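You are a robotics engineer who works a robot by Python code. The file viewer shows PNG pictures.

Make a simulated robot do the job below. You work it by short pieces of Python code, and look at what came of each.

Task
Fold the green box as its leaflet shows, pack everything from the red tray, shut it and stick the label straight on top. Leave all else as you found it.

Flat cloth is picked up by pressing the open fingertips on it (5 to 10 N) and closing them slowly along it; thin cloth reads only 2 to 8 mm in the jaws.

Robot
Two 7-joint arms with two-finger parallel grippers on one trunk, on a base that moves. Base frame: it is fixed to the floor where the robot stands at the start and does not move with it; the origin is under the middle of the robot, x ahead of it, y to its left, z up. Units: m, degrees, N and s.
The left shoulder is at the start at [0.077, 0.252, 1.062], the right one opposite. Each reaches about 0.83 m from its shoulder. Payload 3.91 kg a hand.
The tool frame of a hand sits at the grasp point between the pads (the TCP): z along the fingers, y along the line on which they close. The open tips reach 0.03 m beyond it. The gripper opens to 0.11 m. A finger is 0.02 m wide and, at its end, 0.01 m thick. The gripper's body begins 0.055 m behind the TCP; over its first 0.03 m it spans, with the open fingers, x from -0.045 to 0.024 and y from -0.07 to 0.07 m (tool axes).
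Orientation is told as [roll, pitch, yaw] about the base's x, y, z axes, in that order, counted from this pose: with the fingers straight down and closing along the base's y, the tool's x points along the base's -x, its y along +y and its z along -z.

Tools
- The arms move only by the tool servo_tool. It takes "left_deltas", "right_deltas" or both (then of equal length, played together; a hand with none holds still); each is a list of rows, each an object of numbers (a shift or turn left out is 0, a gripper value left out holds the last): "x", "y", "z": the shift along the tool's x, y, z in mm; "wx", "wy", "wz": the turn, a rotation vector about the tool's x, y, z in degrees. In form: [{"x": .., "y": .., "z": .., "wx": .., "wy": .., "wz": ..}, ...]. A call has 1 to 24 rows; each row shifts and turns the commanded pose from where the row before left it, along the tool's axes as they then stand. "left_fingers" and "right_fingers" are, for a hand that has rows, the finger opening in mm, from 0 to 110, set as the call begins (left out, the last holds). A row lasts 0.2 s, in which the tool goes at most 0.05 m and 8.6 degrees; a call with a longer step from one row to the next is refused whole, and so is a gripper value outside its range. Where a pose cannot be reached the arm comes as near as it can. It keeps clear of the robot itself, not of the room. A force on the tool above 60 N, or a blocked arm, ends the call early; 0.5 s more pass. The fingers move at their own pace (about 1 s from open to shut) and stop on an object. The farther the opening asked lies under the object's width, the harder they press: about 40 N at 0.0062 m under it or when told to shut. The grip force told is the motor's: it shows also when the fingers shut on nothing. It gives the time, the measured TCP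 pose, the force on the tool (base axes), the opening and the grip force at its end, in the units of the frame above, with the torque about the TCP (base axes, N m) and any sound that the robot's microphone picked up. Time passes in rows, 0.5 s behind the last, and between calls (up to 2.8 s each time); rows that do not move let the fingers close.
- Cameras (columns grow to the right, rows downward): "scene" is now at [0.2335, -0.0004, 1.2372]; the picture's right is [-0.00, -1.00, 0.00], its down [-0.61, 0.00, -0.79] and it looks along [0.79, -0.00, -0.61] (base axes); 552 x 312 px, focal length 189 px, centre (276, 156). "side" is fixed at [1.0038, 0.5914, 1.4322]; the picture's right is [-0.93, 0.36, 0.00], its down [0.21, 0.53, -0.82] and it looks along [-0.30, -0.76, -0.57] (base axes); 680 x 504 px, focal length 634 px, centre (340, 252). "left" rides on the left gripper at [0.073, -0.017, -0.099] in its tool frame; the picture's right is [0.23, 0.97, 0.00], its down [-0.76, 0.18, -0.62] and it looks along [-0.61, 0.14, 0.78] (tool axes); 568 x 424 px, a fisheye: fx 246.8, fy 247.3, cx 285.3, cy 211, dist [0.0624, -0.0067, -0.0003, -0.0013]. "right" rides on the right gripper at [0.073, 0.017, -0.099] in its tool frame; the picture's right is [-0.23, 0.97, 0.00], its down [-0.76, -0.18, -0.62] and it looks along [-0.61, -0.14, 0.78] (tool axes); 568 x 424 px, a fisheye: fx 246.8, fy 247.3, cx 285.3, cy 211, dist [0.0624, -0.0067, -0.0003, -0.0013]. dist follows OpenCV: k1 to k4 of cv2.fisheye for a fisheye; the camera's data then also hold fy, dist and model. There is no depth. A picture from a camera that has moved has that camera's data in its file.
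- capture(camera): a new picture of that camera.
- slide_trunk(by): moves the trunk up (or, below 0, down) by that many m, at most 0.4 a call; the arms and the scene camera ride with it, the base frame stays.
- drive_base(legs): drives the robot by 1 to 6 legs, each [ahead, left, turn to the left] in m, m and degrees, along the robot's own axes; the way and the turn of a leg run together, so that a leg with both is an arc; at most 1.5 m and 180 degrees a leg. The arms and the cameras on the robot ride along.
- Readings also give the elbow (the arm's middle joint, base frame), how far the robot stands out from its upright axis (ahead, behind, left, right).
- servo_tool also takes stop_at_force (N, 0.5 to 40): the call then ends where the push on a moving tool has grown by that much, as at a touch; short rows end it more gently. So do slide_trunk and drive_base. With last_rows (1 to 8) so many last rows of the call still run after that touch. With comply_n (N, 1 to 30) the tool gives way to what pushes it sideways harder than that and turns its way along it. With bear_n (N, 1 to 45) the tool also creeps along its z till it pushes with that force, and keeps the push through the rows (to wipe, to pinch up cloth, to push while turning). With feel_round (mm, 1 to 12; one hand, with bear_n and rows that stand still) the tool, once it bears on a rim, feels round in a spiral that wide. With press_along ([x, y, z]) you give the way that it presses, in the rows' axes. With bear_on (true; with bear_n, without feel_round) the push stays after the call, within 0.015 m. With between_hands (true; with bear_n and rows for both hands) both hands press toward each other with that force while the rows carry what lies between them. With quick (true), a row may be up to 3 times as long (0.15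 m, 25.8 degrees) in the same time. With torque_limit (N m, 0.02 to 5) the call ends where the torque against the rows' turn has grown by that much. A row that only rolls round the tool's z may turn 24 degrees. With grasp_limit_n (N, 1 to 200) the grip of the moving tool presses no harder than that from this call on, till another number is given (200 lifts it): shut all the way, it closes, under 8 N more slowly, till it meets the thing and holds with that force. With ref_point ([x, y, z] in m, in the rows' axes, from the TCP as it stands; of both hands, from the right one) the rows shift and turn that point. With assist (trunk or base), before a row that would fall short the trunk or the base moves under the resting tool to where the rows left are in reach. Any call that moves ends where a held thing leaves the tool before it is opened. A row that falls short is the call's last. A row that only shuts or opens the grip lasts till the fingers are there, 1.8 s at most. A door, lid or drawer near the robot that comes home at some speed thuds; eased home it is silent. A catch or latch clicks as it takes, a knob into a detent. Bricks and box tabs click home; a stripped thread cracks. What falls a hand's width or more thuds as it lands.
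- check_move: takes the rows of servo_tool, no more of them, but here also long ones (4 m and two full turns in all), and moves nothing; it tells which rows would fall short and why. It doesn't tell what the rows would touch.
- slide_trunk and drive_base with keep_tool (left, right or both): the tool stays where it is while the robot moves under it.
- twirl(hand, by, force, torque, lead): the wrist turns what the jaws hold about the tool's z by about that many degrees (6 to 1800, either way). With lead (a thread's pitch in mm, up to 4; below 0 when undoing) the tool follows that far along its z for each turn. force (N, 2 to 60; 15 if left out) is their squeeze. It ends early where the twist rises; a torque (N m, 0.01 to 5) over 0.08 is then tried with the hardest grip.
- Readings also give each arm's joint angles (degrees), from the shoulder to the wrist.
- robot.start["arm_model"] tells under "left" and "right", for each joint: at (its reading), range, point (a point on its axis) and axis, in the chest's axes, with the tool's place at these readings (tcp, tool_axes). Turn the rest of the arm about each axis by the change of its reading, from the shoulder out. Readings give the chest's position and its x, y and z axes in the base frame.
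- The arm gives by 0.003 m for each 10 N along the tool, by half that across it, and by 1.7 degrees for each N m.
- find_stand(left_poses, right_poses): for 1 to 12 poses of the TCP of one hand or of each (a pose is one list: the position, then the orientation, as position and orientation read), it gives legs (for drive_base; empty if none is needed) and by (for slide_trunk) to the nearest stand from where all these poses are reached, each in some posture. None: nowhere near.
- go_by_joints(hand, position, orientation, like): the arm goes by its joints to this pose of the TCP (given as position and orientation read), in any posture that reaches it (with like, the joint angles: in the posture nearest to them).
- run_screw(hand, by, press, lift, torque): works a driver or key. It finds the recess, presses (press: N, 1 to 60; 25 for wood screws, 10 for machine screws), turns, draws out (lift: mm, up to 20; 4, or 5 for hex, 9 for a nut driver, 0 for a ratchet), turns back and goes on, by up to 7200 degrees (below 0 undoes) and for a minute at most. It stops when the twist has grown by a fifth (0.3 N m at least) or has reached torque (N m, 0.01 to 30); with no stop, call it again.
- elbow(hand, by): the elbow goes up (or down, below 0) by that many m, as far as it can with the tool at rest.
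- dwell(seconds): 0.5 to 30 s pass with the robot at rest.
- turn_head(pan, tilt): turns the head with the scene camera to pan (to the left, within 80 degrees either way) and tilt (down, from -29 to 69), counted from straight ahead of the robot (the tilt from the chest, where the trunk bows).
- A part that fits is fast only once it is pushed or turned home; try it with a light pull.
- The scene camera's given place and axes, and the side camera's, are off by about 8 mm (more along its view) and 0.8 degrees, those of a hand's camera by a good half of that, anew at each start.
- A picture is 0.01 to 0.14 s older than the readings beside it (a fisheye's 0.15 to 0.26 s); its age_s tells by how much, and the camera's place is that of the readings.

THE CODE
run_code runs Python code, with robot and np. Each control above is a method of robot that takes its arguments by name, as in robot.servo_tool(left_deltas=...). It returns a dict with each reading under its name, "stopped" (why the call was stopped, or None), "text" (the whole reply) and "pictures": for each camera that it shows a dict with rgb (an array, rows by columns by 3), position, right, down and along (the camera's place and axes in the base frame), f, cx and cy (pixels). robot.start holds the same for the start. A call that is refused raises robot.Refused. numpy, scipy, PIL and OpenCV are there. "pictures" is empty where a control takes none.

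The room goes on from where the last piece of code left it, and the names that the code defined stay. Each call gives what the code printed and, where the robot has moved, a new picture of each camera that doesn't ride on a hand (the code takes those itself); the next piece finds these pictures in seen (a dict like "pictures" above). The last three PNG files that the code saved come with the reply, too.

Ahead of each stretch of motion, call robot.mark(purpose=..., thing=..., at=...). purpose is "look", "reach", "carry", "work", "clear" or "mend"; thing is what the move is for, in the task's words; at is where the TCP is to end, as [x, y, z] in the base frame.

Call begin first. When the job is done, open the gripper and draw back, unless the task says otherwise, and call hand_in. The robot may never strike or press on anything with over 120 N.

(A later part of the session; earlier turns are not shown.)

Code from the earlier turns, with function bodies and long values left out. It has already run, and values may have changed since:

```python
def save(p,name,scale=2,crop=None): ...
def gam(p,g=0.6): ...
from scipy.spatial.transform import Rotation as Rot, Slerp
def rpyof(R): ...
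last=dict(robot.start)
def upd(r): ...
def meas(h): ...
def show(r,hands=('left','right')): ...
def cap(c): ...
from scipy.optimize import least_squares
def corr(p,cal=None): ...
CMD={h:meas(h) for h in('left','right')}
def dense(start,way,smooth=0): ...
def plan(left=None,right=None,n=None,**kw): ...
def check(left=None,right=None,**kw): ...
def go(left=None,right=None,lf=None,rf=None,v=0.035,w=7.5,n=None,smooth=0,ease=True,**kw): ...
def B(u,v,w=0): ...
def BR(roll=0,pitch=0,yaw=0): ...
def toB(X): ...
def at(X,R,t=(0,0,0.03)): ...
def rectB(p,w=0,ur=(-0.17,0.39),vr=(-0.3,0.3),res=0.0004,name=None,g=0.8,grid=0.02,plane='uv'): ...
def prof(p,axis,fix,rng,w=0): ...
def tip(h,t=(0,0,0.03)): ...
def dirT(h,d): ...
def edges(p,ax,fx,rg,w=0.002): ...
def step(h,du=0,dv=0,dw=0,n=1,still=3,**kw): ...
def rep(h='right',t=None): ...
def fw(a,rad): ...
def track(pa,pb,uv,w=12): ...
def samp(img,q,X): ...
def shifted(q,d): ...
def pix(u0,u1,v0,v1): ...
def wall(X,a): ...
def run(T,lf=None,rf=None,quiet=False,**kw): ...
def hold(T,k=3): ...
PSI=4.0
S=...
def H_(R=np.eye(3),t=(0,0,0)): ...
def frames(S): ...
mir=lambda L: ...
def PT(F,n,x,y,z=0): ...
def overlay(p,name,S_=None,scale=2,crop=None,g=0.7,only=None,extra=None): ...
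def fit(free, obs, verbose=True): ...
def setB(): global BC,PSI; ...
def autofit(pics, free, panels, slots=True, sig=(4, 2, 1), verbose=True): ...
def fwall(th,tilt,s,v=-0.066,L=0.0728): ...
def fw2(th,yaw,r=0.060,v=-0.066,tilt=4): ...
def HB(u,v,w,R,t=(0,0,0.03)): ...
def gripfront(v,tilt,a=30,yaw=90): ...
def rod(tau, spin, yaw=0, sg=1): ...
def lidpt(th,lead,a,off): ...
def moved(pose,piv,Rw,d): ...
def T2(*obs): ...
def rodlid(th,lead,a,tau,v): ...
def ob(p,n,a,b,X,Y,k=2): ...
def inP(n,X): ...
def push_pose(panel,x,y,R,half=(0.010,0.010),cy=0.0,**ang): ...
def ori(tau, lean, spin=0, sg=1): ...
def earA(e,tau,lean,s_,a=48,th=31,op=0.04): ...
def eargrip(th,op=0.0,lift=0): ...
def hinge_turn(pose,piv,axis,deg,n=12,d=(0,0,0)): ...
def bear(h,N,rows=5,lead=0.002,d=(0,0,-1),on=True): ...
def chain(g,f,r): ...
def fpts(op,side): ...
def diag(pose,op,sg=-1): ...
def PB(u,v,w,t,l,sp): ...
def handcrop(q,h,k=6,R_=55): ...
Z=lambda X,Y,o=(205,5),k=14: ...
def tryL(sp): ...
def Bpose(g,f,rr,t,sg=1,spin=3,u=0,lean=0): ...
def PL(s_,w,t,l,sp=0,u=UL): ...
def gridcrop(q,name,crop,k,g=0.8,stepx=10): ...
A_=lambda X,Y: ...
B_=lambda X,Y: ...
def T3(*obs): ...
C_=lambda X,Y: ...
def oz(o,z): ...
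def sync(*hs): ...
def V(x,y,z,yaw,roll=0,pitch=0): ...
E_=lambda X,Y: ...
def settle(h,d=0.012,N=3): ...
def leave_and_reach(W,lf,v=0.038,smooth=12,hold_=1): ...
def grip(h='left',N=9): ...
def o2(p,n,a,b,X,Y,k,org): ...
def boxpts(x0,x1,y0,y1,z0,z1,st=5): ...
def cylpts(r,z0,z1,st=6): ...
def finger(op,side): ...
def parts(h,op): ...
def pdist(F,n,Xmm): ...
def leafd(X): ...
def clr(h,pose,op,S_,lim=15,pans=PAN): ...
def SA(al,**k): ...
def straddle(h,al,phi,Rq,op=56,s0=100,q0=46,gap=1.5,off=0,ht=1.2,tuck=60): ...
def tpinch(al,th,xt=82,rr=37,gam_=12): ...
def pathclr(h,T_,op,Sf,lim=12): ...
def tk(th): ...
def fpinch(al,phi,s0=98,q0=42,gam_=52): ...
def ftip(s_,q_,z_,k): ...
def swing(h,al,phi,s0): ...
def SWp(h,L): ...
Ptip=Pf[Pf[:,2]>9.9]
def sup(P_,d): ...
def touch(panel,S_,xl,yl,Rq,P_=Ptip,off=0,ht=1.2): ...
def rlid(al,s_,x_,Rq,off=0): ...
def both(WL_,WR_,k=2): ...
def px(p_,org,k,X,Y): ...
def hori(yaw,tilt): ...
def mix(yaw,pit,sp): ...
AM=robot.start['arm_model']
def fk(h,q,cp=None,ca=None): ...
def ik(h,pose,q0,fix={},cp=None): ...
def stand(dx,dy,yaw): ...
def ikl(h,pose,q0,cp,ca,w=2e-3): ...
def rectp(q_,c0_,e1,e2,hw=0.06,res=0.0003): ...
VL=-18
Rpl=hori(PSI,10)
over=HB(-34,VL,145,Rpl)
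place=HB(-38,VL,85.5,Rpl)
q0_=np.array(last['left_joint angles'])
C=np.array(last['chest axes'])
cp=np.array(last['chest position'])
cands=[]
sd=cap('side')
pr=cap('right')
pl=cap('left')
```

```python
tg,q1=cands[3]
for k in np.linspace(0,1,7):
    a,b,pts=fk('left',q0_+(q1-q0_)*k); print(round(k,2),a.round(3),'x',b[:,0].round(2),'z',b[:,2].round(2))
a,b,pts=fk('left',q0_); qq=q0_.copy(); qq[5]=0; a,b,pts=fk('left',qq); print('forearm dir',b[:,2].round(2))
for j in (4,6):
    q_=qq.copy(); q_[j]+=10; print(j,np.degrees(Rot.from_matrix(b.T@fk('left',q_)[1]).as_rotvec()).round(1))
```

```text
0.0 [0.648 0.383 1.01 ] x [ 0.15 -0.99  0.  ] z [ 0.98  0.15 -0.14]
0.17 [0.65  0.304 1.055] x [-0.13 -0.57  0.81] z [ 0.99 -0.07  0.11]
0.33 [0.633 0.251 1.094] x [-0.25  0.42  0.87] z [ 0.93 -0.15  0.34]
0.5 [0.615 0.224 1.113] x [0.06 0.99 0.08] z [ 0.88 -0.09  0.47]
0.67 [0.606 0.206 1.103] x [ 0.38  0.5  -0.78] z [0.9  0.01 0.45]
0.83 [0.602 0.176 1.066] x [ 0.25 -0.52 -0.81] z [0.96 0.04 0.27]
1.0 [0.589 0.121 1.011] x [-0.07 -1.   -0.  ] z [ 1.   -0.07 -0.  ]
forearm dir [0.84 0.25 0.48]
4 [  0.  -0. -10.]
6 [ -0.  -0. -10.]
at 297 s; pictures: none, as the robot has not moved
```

```python
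def ikb(h,pose,q0,cp,ca,lo={},w=2e-3):
    rg=np.array(AM[h]['range'])+[2,-2]
    for k,v in lo.items(): rg[k,0]=v
    def f(x):
        p_,R_,_=fk(h,x,cp,ca); return np.r_[(p_-pose[0])*100,Rot.from_matrix(R_@pose[1].T).as_rotvec()*30,(x-q0)*w]
    s_=least_squares(f,np.clip(q0,rg[:,0]+.1,rg[:,1]-.1),bounds=(rg[:,0],rg[:,1])); return s_.x,np.abs(s_.fun[:6]).max()
bx,by,bh=last['robot x, y, heading']; qr0=np.array(last['right_joint angles'])
for hd in (15,22,30):
  for X_ in (0.04,0.09,0.14):
    for Y_ in (-0.28,-0.32,-0.36):
        cp_,ca_=stand(X_-bx,Y_-by,hd-bh); E_=[]
        for ps in (over,place,(place[0]+[-0.04,0,0.006],place[1])):
            q,e=ikb('left',ps,q0_,cp_,ca_,{1:-2}); E_.append(e)
        qr,er=ikb('right',HB(40,VL,74,ori(30,-8,0,-1)),qr0,cp_,ca_)
        if max(E_)<0.05: pts=fk('left',q,cp_,ca_)[2]; print(hd,X_,Y_,q.round(),'elbow',(np.array(ca_)@(pts[3]-cp_)).round(2),'wrist',(np.array(ca_)@(pts[5]-cp_)).round(2),'| R',qr.round(),round(er,2))
```

```text
15 0.04 -0.32 [  20.    8.   -8.  113. -158.   35. -102.] elbow [ 0.16  0.29 -0.3 ] wrist [ 0.41  0.24 -0.12] | R [  99.  -21. -102.   11.  -66.   51. -138.] 1.24
15 0.04 -0.36 [  22.   14.   -6.  111. -151.   33. -103.] elbow [ 0.17  0.33 -0.29] wrist [ 0.42  0.28 -0.12] | R [  98.  -21.  -90.   16.  -83.   50. -131.] 2.77
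15 0.09 -0.32 [  12.   10.   -6.  122. -157.   35. -102.] elbow [ 0.12  0.31 -0.32] wrist [ 0.36  0.25 -0.13] | R [ 103.  -13. -107.   36.  -73.   47. -119.] 0.0
15 0.09 -0.36 [  13.   16.   -3.  119. -150.   33. -102.] elbow [ 0.12  0.34 -0.31] wrist [ 0.37  0.29 -0.13] | R [  98.  -21.  -90.   22.  -88.   51. -124.] 1.0
15 0.14 -0.32 [   3.   12.   -4.  129. -156.   33. -102.] elbow [ 0.07  0.32 -0.32] wrist [ 0.31  0.27 -0.15] | R [ 107.   -7. -111.   56.  -82.   42. -100.] 0.0
15 0.14 -0.36 [   4.   18.   -0.  127. -148.   31. -102.] elbow [ 0.07  0.36 -0.31] wrist [ 0.32  0.3  -0.15] | R [ 104.  -17. -109.   39.  -77.   45. -109.] 0.0
22 0.04 -0.32 [  26.    6.  -15.  107. -157.   34. -104.] elbow [ 0.19  0.28 -0.29] wrist [ 0.43  0.19 -0.11] | R [ 102.   -6. -105.   30.  -70.   49. -126.] 0.0
22 0.04 -0.36 [  28.   11.  -14.  105. -150.   33. -105.] elbow [ 0.2   0.31 -0.28] wrist [ 0.45  0.23 -0.11] | R [ 100.  -17. -104.   11.  -66.   51. -134.] 1.02
22 0.09 -0.32 [  18.    9.  -14.  116. -156.   35. -103.] elbow [ 0.15  0.3  -0.3 ] wrist [ 0.39  0.21 -0.12] | R [ 107.    1. -110.   54.  -79.   42. -105.] 0.0
22 0.09 -0.36 [  20.   15.  -12.  114. -149.   33. -104.] elbow [ 0.16  0.33 -0.29] wrist [ 0.4   0.25 -0.12] | R [ 104.   -9. -108.   36.  -74.   46. -114.] 0.0
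22 0.14 -0.32 [  10.   12.  -12.  124. -155.   35. -103.] elbow [ 0.11  0.32 -0.32] wrist [ 0.34  0.23 -0.14] | R [ 110.    3. -113.   68.  -88.   40.  -89.] 0.0
22 0.14 -0.36 [  12.   18.   -9.  122. -148.   33. -103.] elbow [ 0.11  0.35 -0.3 ] wrist [ 0.36  0.27 -0.13] | R [ 108.   -5. -112.   55.  -83.   42.  -95.] 0.0
30 0.04 -0.32 [  32.    2.  -22.   99. -154.   33. -107.] elbow [ 0.22  0.25 -0.27] wrist [ 0.45  0.14 -0.1 ] | R [ 107.   12. -110.   53.  -77.   43. -109.] 0.0
30 0.04 -0.36 [  35.    7.  -21.   97. -147.   32. -109.] elbow [ 0.23  0.28 -0.26] wrist [ 0.47  0.17 -0.1 ] | R [ 104.    2. -107.   37.  -72.   46. -117.] 0.0
30 0.09 -0.32 [  25.    6.  -21.  109. -154.   35. -105.] elbow [ 0.18  0.28 -0.29] wrist [ 0.41  0.16 -0.12] | R [ 111.   14. -114.   68.  -85.   39.  -93.] 0.0
30 0.09 -0.36 [  28.   12.  -20.  107. -147.   33. -107.] elbow [ 0.2   0.31 -0.28] wrist [ 0.43  0.2  -0.11] | R [ 108.    7. -112.   56.  -81.   41.  -98.] 0.0
30 0.14 -0.32 [  18.   11.  -20.  118. -154.   35. -104.] elbow [ 0.15  0.3  -0.31] wrist [ 0.37  0.19 -0.13] | R [ 113.   15. -115.   80.  -96.   39.  -77.] 0.0
30 0.14 -0.36 [  20.   16.  -18.  116. -146.   33. -105.] elbow [ 0.16  0.34 -0.29] wrist [ 0.39  0.22 -0.12] | R [ 111.    8. -115.   69.  -90.   39.  -82.] 0.0
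at 297 s; pictures: none, as the robot has not moved
```

```python
print('table corner',oz((sd,325,124),0.85),'along wall',oz((sd,140,156),0.85))
print('wall foot',oz((sd,640,283),0),oz((sd,560,312),0))
print(last['stands out'])
cp_,ca_=stand(0.13-bx,-0.32-by,25-bh)
qr,er=ikb('right',CMD['right'],qr0,cp_,ca_); print(qr.round(),er,np.round(fk('right',qr,cp_,ca_)[2],2))
a,b,pts=fk('left',q0_,cp_,ca_); print('left tip after',toB(a+b@[0,0,.03]).round(3),np.round(pts,2)[[3,4,5]])
```

```text
table corner [ 0.5587 -0.6841  0.85  ] along wall [ 0.9668 -0.6666  0.85  ]
wall foot [-0.6894 -0.767   0.    ] [-0.3113 -0.7343  0.    ]
[0.692, 0.28, 0.352, 0.551]
[ 121.   12. -114.   79.  -75.   61.  -86.] 0.0005076356927799508 [[ 0.24 -0.47  1.21]
 [ 0.27 -0.53  1.21]
 [ 0.37 -0.51  1.23]
 [ 0.58 -0.44  1.28]
 [ 0.62 -0.34  1.26]
 [ 0.63 -0.14  1.19]
 [ 0.63 -0.13  1.14]]
left tip after [0.012 0.178 0.155] [[0.18 0.03 0.92]
 [0.27 0.07 0.94]
 [0.44 0.13 1.04]]
at 297 s; pictures: none, as the robot has not moved
```

```python
cp_,ca_=stand(0.12-bx,-0.307-by,25-bh)
print([(lambda a:(a[0].round(),round(a[1],3)))(ikb('left',ps,q0_,cp_,ca_,{1:-2})) for ps in (over,place)])
robot.mark(purpose='carry',thing='label',at=[0.62,0.19,1.01])
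r=upd(robot.drive_base(legs=[[-0.083,-0.222,4.8]],keep_tool='right')); show(r,('left','right')); sync()
print(r['robot x, y, heading'],r['stands out'])
T=plan(left=[over],v=0.03)['left']; check(left=T+[place,(place[0]+[-0.04,0,0.006],place[1])])
check(right=[HB(40,VL,100,ori(25,-5,0,-1)),HB(40,VL,72,ori(25,-5,0,-1))])
```

```text
[(array([  25.,    3.,  -16.,  118., -161.,   45., -101.]), np.float64(0.0)), (array([  21.,    6.,  -18.,  112., -158.,   34., -104.]), np.float64(0.0))]
t 302.4 stopped: None
  left [0.6166, 0.192, 1.0101] [-81.7, -0.1, 103.5] F [0.0, 0.4, -0.1] T [0.0, -0.01, -0.02] open 0.0001 39.7 q [40.3, 7.3, -2.5, 96.8, -158.9, 37.6, -101.0] elb [0.1707, 0.0407, 0.9147]
  right [0.6431, -0.1037, 1.0078] [11.5, -1.6, -6.7] F [-0.3, -0.1, -0.2] T [0.02, 0.0, -0.03] open 0.0586 0.0 q [121.7, 14.4, -114.0, 79.9, -74.7, 61.4, -87.7] elb [0.5777, -0.4339, 1.2764]
  >> stops so far: 1, the hardest at 61 N
[0.1173, -0.3074, 24.9] [0.693, 0.28, 0.353, 0.385]
every row is in reach
every row is in reach
at 302 s; pictures: scene, side
```

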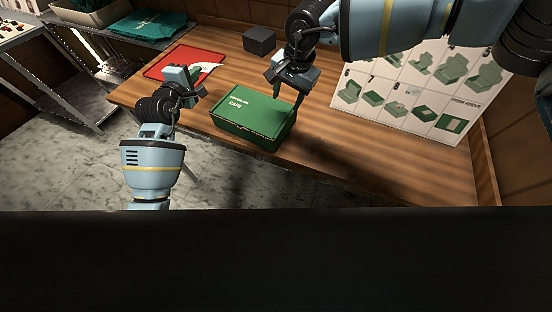

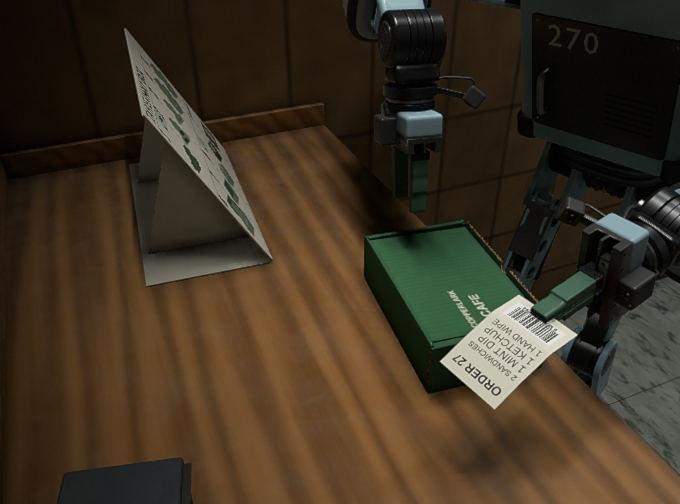

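```python
sd=cap('side'); pr=cap('right'); pl=cap('left'); sc=cap('scene')
gridcrop(sd,'a.png',(425,265,605,420),6); save(gam(pr,0.8),'b.png',2); gridcrop(pl,'c.png',(240,60,360,200),7)
```

```text
at 302 s; pictures: a.png, b.png, c.png
```

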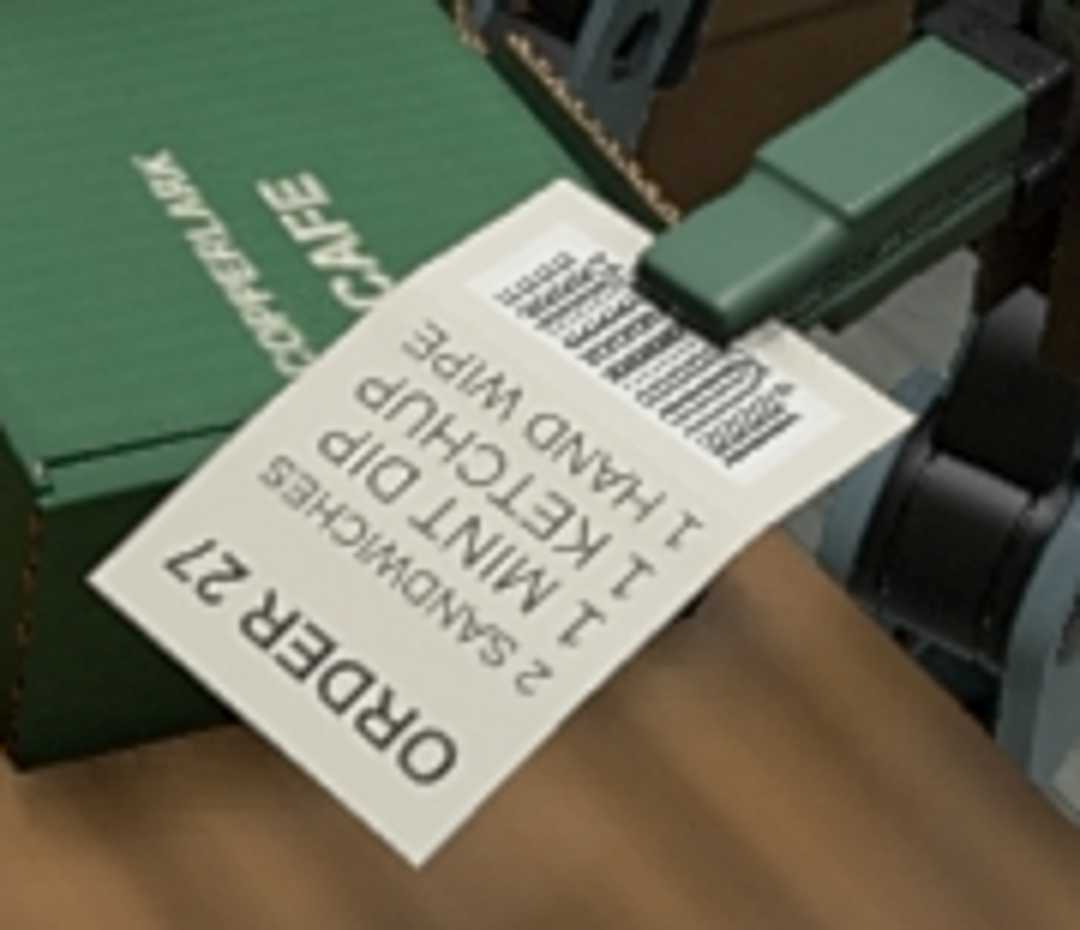

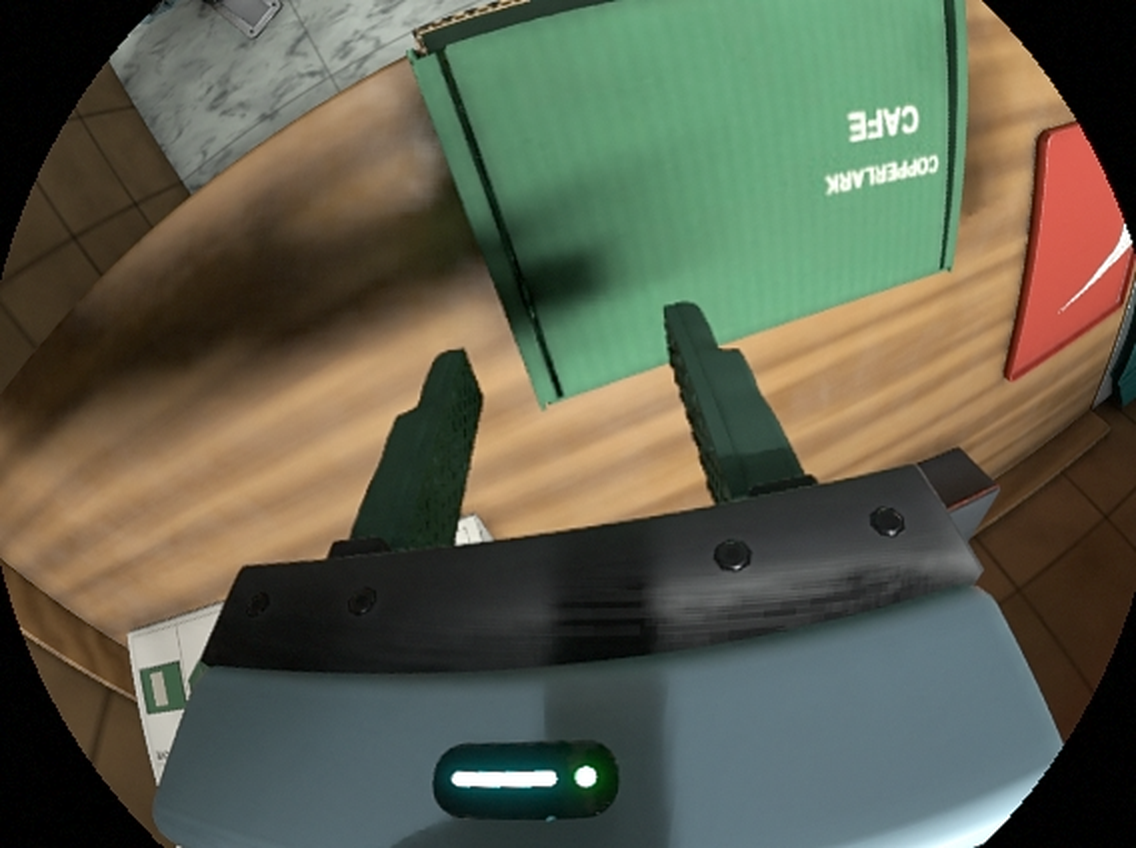

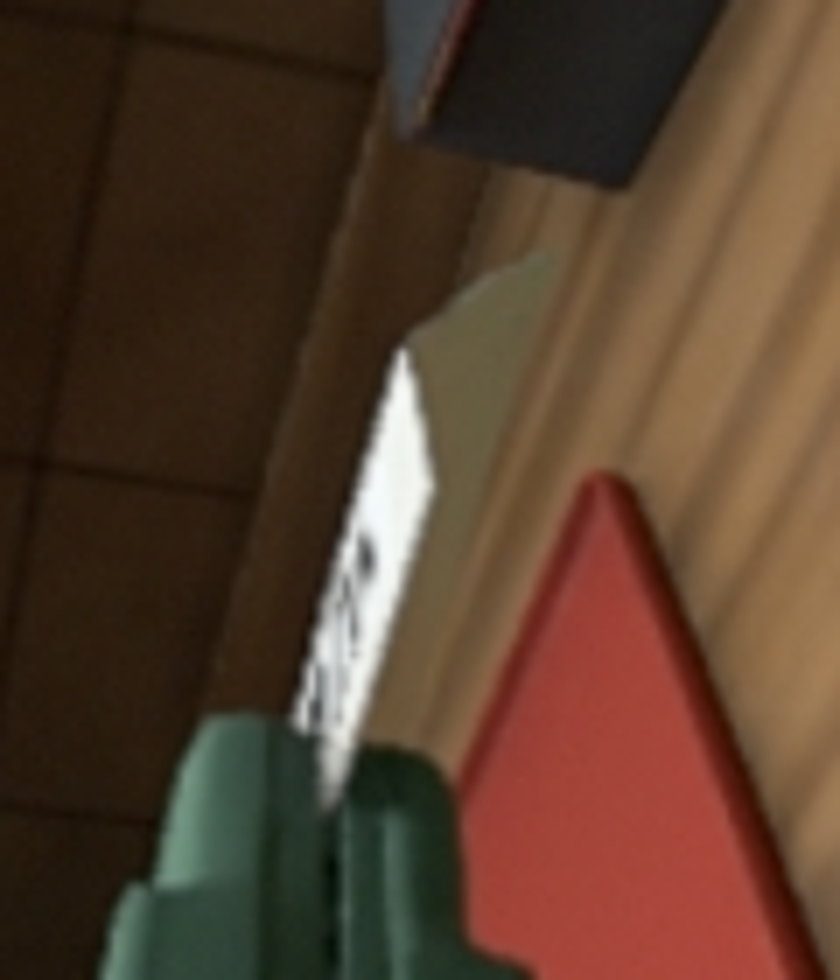

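```python
pp,RR=meas('left'); cs_=corr(sd)
def ontool(p_,X_,Y_,y=0):
    c=corr(p_); o,d=c['position'],None
    Xa=oz((p_,X_,Y_),0.5); d=Xa-o; t=((pp+RR[:,1]*y/1000-o)@RR[:,1])/(d@RR[:,1]); return ((o+d*t-pp)@RR*1000).round(1)
s6=lambda X_,Y_:(sd,425+X_/6,265+Y_/6); l7=lambda X_,Y_:(pl,240+X_/7,60+Y_/7)
for nm,a in dict(FR=(560,177),FL=(916,418),k1R=(412,275),k1L=(768,527)).items(): print(nm,ontool(*s6(*a)))
print('finger tip corners',ontool(*s6(636,285),-0.5),ontool(*s6(722,348),-0.5),'step',ontool(*s6(754,158),-15),ontool(*s6(848,217),-15))
for nm,a,b in [('FR',(560,177),(437,485)),('k1R',(412,275),(403,345)),('BR',(86,580),(562,245))]:
    X,e=T3(s6(*a),l7(*b)); print(nm,((X-pp)@RR*1000).round(1),np.round(e,4),'z',X[2].round(4))
print('tip z',(pp+RR@[0,0,.03]).round(4))
```

```text
FR [37.8 -0.  16.8]
FL [-38.3   0.   16.8]
k1R [37.4 -0.  52.8]
k1L [-38.7   0.   51.8]
finger tip corners [10.9 -0.5 27.4] [-8.2 -0.5 28. ] step [  9.3 -15.    2. ] [-10.1 -15.    1.8]
FR [36.5 -0.8 17.4] [0.0006 0.0006] z 1.0083
k1R [36.3 -1.4 53.9] [0.0001 0.0001] z 1.0037
BR [ 37.1  22.7 127.2] [0.0003 0.0003] z 0.9692
tip z [0.6455 0.1989 1.0058]
at 302 s; pictures: none, as the robot has not moved
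```

```python
hov=HB(-34,VL,128,Rpl)
W=[HB(-22,40,150,hori(PSI+4,9)),hov]
T=plan(left=W,v=0.03,smooth=12); rc=check(left=T['left'])
if 'every row' in rc['text']:
    robot.mark(purpose='carry',thing='label',at=list(np.round(hov[0],3)))
    r=run(hold(T,2)); print(tip('left'))
    sd=cap('side'); pr=cap('right'); pl=cap('left'); sc=cap('scene')
    ex=[(B(a/1000,b/1000,0.0725),B(c/1000,d/1000,0.0725)) for (a,b),(c,d) in zip([(-57,20),(58,20),(58,-56),(-57,-56)],[(58,20),(58,-56),(-57,-56),(-57,20)])]
    overlay(sd,'a.png',S,4,(350,150,600,400),only=['lid'],extra=ex); overlay(pr,'b.png',S,2,only=['lid'],extra=ex); overlay(pl,'c.png',S,1.8,only=['lid'],extra=ex)
```

```text
every row is in reach
  err left [-0.5 -1.1  0.3] [ 0.1 -0.3  0. ]
t 304.5 stopped: None
  left [0.5663, -0.0071, 0.9845] [-80.3, -0.1, 86.1] F [-0.1, 1.0, 0.0] T [0.0, 0.03, 0.01] open 0.0001 39.7 q [24.1, 3.1, -16.5, 116.4, -160.1, 42.0, -102.6] elb [0.1027, -0.0242, 0.8833]
  >> left joints allow a turn about the tool's z of: [80.0, -20.0]
  >> stops so far: 1, the hardest at 61 N
[-34.4 -19.1 128.4]
at 305 s; pictures: scene, side, a.png, b.png, c.png
```

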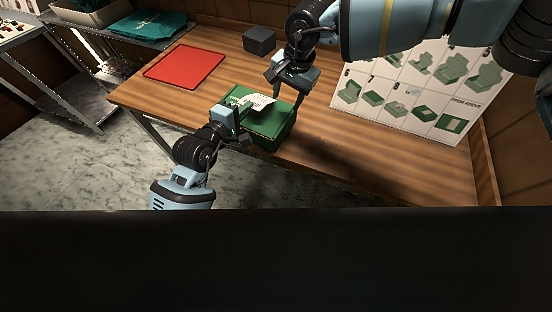

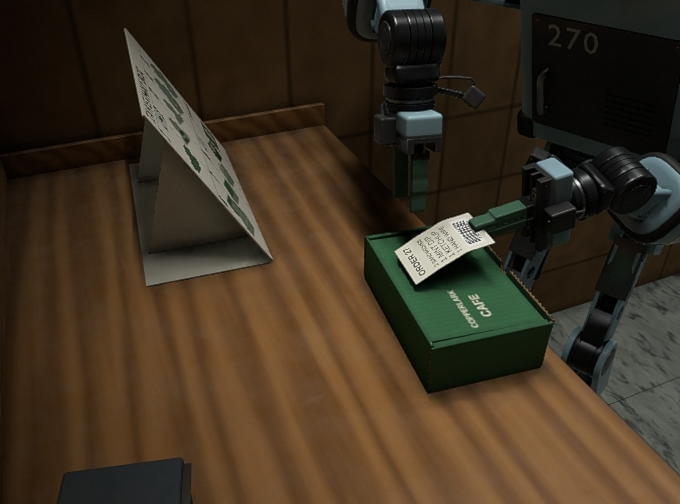

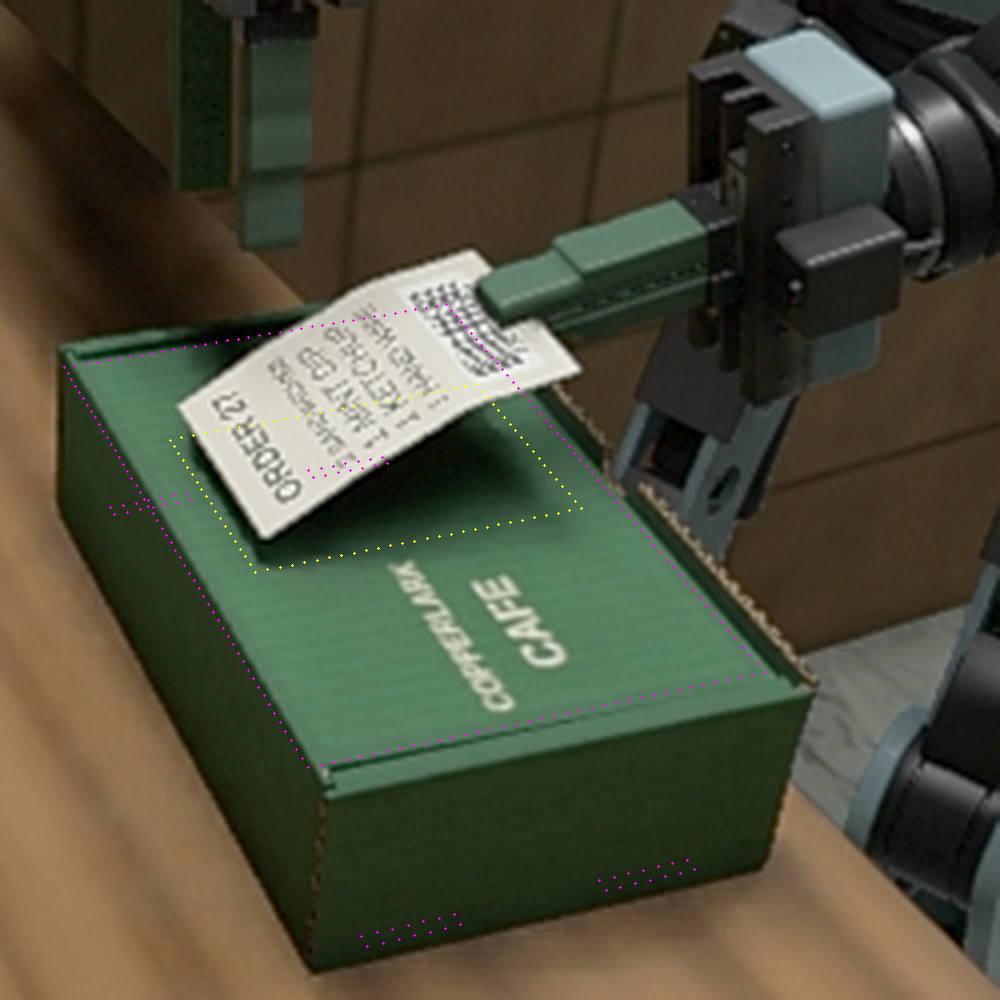

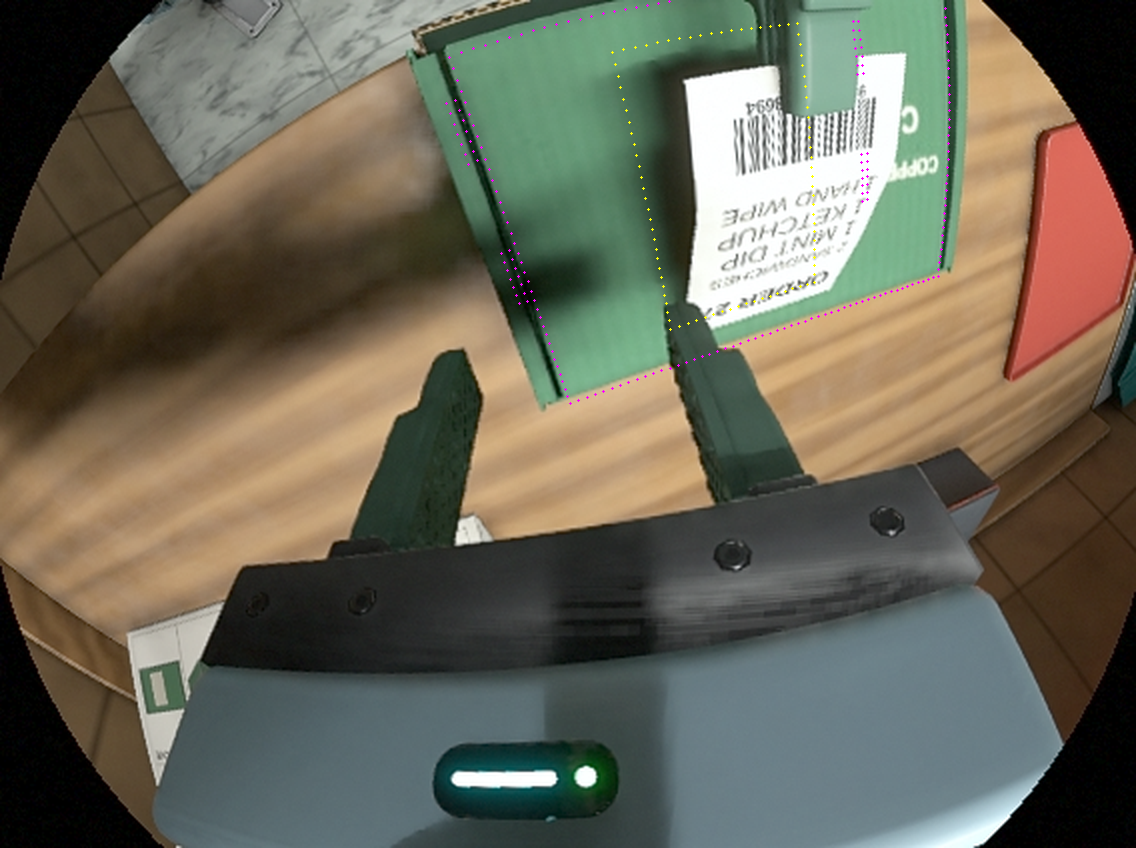

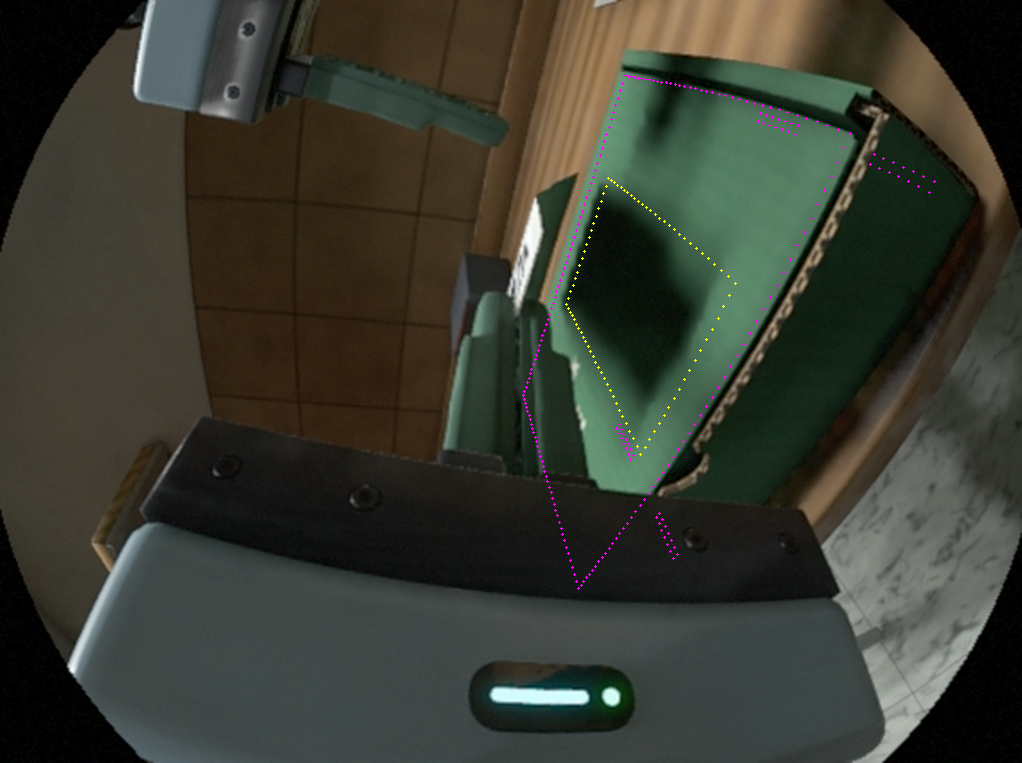

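```python
s4=lambda X_,Y_:(sd,350+X_/4,150+Y_/4); r2=lambda X_,Y_:(pr,X_/2,Y_/2); l18=lambda X_,Y_:(pl,X_/1.8,Y_/1.8)
Q={}
for nm,o_ in dict(FR=[s4(472,249),r2(684,79)],FL=[s4(583,371),r2(906,53)],BL=[s4(263,541),r2(832,286)],BR=[s4(177,405),l18(577,173)]).items():
    X,e=T3(*o_); Q[nm]=toB(X)*1000; print(nm,Q[nm].round(1),np.round(e,4))
print('yaw L edge',np.degrees(np.arctan2(*(Q['BL']-Q['FL'])[[1,0]])),'R edge',np.degrees(np.arctan2(*(Q['BR']-Q['FR'])[[1,0]])),'front',np.degrees(np.arctan2(-(Q['FL']-Q['FR'])[0],(Q['FL']-Q['FR'])[1])))
for nm,o_ in dict(bl=[s4(329,798),r2(951,268)],br=[s4(59,350),r2(544,408),l18(623,51)],fr=[s4(453,281),r2(409,52)]).items():
    X,e=T3(*o_); print(nm,(toB(X)*1000).round(1),np.round(e,4))
```

```text
FR [-47.6 -56.4 129.3] [0.0006 0.0006]
FL [-47.6  20.4 128.6] [0.0011 0.0011]
BL [55.7 20.6 84.7] [0.0007 0.0007]
BR [ 57.6 -54.1  89.2] [0.001 0.001]
yaw L edge 0.1136112029552165 R edge 1.278591910126705 front -0.009935922949816729
bl [ 76.5 120.9  71.4] [0.0002 0.0002]
br [  76.1 -120.1   75.1] [0.0021 0.002  0.0031]
fr [ -77.8 -120.    73.8] [0.0009 0.0009]
at 305 s; pictures: none, as the robot has not moved
```

```python
Rpr=ori(24,0,0,-1)
def rpress(u,h_,v=VL):
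    a=sup(Ptip@Rpr.T,np.array([0,0,-1.]))/1000
    wl=73.6-0.0227*(77-u)
    return (B(u/1000,v/1000,(wl+h_)/1000)-a+np.array([-0.002,0.0015,-0.001]),Rpr)
WL_=[HB(-33.5,VL+0.8,113,Rpl),HB(-37.5,VL+0.8,103,Rpl),HB(-41,VL+0.8,93,Rpl),HB(-43,VL+0.8,85.5,Rpl)]
WR_=[HB(30,-60,128,ori(19,-1,2,-1)),rpress(38,16)]
T=plan(left=WL_,right=WR_,n=10,smooth=0)
rc=check(left=T['left']+[T['left'][-1]],right=T['right']+[rpress(38,-4)])
if 'every row' in rc['text']:
    robot.mark(purpose='carry',thing='label',at=list(np.round(WL_[-1][0],3)))
    r=run(hold(T,1),rf=0); print(tip('left'),tip('right'))
    sd=cap('side'); pr=cap('right'); pl=cap('left')
    overlay(sd,'a.png',S,4,(350,150,600,400),only=['lid'],extra=ex); overlay(pr,'b.png',S,2,only=['lid'],extra=ex); gridcrop(pl,'c.png',(200,0,480,280),4)
```

```text
every row is in reach
  err left [-0.4 -1.4 -1. ] [ 0.1 -0.3  0. ]
  err right [-0.5  0.2  1.5] [-0.   0.  -0.3]
t 306.9 stopped: None
  left [0.5574, -0.006, 0.9407] [-80.3, -0.1, 86.1] F [-0.1, 0.0, 0.4] T [0.04, 0.0, 0.01] open 0.0001 39.7 q [20.5, 5.6, -17.6, 112.7, -158.0, 34.1, -104.4] elb [0.0788, -0.021, 0.882]
  right [0.6653, -0.015, 0.9717] [24.0, 0.0, -4.2] F [0.5, 0.3, -0.5] T [-0.01, 0.03, 0.01] open 0.0 20.5 q [110.1, 4.9, -107.9, 59.0, -74.4, 52.3, -100.5] elb [0.5667, -0.375, 1.214]
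  >> left joints allow a turn about the tool's z of: [80.0, -30.0]
  >> right joints allow a turn about the tool's z of: [290.0, -70.0]
  >> stops so far: 1, the hardest at 61 N
[-43.3 -18.6  84.6] [35.4 -8.  93.3]
at 307 s; pictures: scene, side, a.png, b.png, c.png
```

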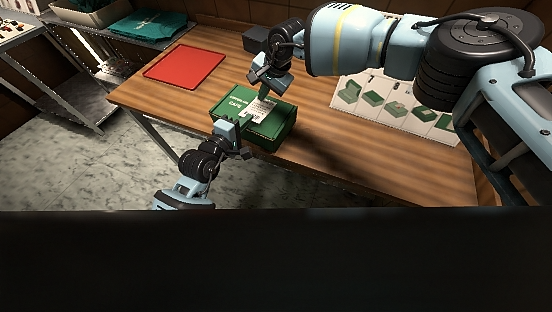

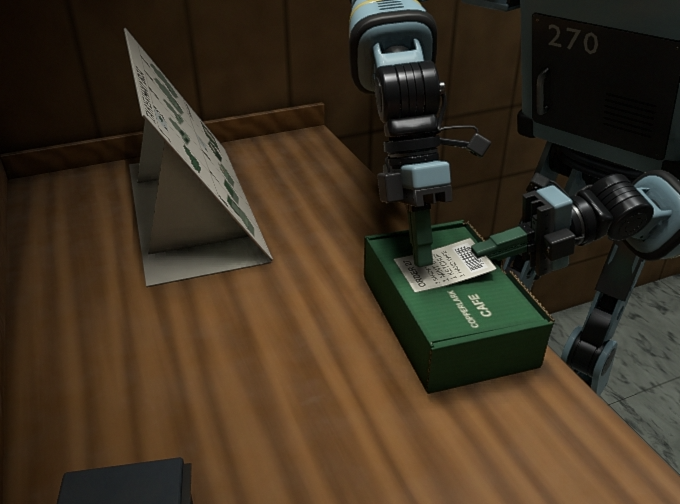

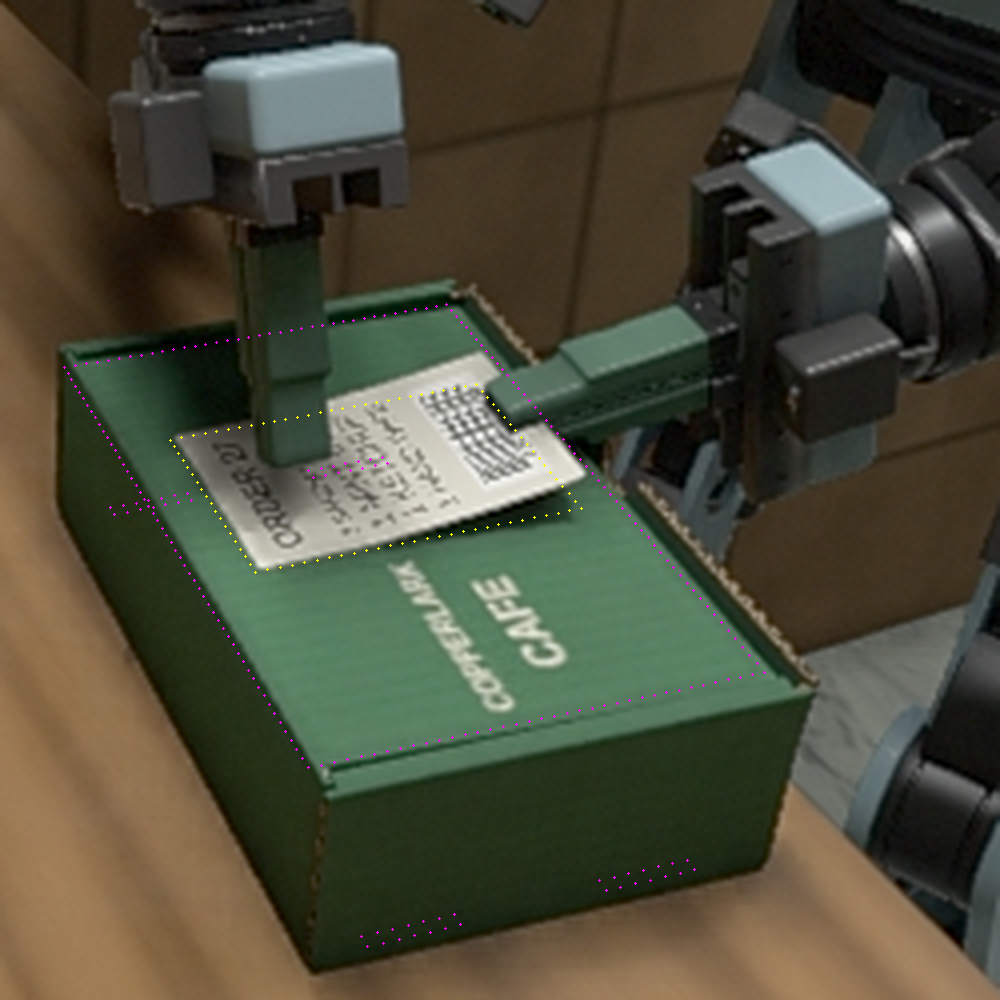

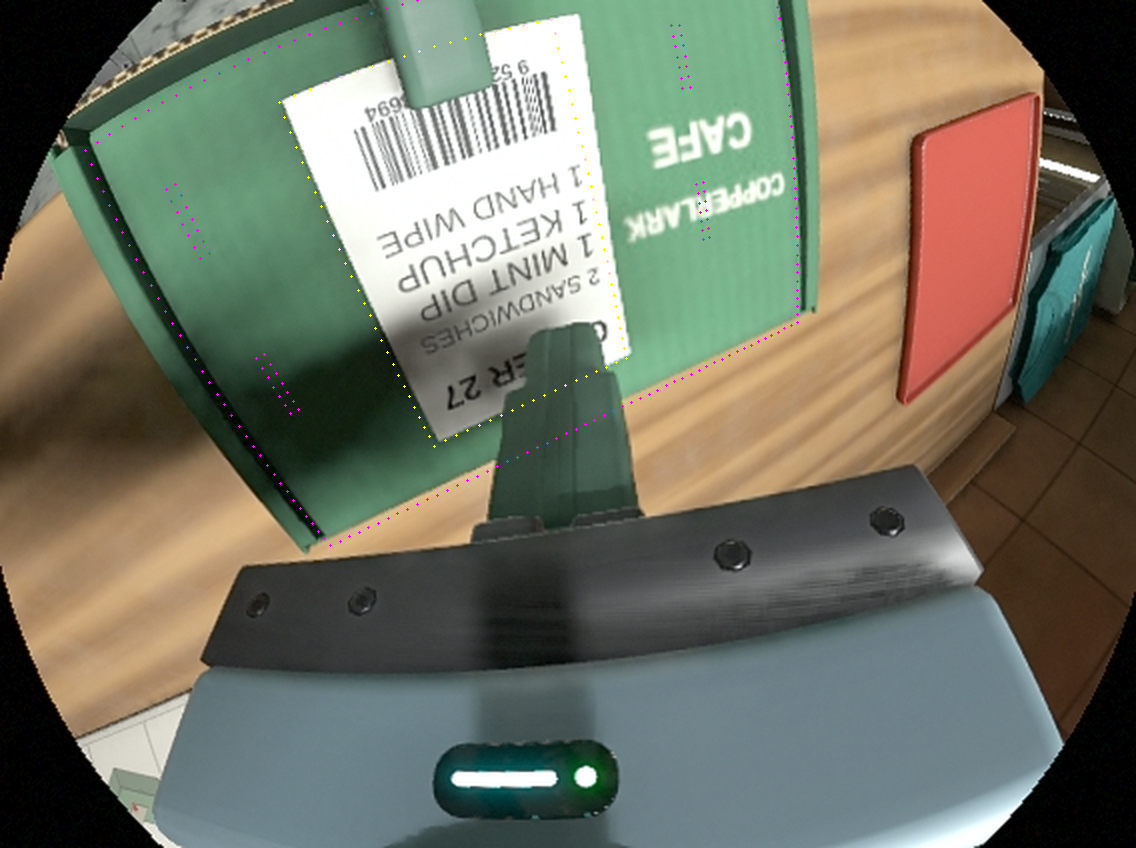

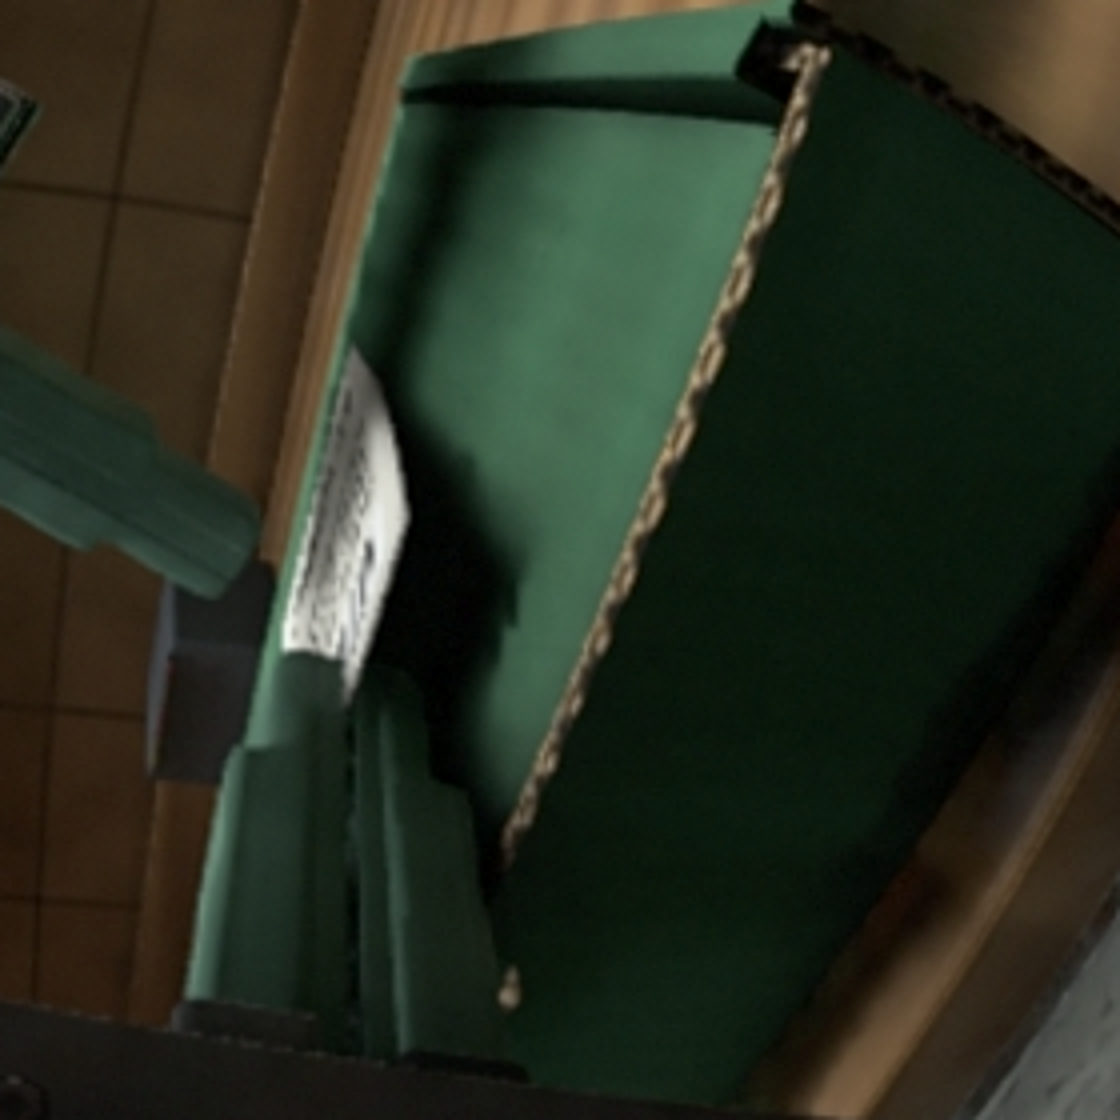

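```python
def rpress(u,h_,v=VL):
    a=sup(Ptip@Rpr.T,np.array([0,0,-1.]))/1000
    wl=73.6-0.0227*(77-u)
    return (B(u/1000,v/1000,(wl+h_)/1000)-a+np.array([0.0,0.0,-0.001]),Rpr)
robot.mark(purpose='work',thing='label (press it on)',at=list(np.round(rpress(39,0)[0],3)))
r=go(right=[rpress(39,3)],v=0.007,ease=False)
if not r['stopped']: r=bear('right',7,rows=6,lead=0.002)
print(tip('right')); show(r,('left',))
sd=cap('side'); pl=cap('left')
overlay(sd,'a.png',S,4,(350,150,600,400),only=['lid'],extra=ex); gridcrop(pl,'c.png',(200,0,480,280),4)
```

```text
err right [-0.1  0.  -0.1] [-0.  -0.1 -0.3]
t 307.8 stopped: None
  right [0.6687, -0.0168, 0.9571] [24.0, -0.1, -4.2] F [0.2, -0.7, -0.5] T [-0.04, 0.0, 0.01] open 0.0 20.2 q [108.7, 4.9, -108.2, 58.2, -75.0, 51.4, -101.2] elb [0.5642, -0.3776, 1.2056]
  >> right joints allow a turn about the tool's z of: [290.0, -70.0]
  >> stops so far: 1, the hardest at 61 N
t 309.1 stopped: None
  right [0.6677, -0.0172, 0.9553] [24.0, 0.0, -4.2] F [-3.2, -1.9, 6.4] T [-0.02, 0.04, 0.03] open 0.0 20.8 q [108.5, 4.8, -108.1, 57.9, -74.9, 51.4, -101.5] elb [0.5609, -0.3771, 1.2048]
  >> right joints allow a turn about the tool's z of: [290.0, -70.0]
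  >> stops so far: 1, the hardest at 61 N
[ 38.  -10.   76.9]
t 309.1 stopped: None
  left [0.5574, -0.0063, 0.9407] [-80.4, -0.1, 86.2] F [2.6, 0.7, -0.5] T [0.0, 0.0, 0.04] open 0.0001 39.3 q [20.6, 5.5, -17.6, 112.6, -158.1, 34.1, -104.3] elb [0.0788, -0.021, 0.882]
  >> right joints allow a turn about the tool's z of: [290.0, -70.0]
  >> stops so far: 1, the hardest at 61 N
at 309 s; pictures: scene, side, a.png, c.png
```

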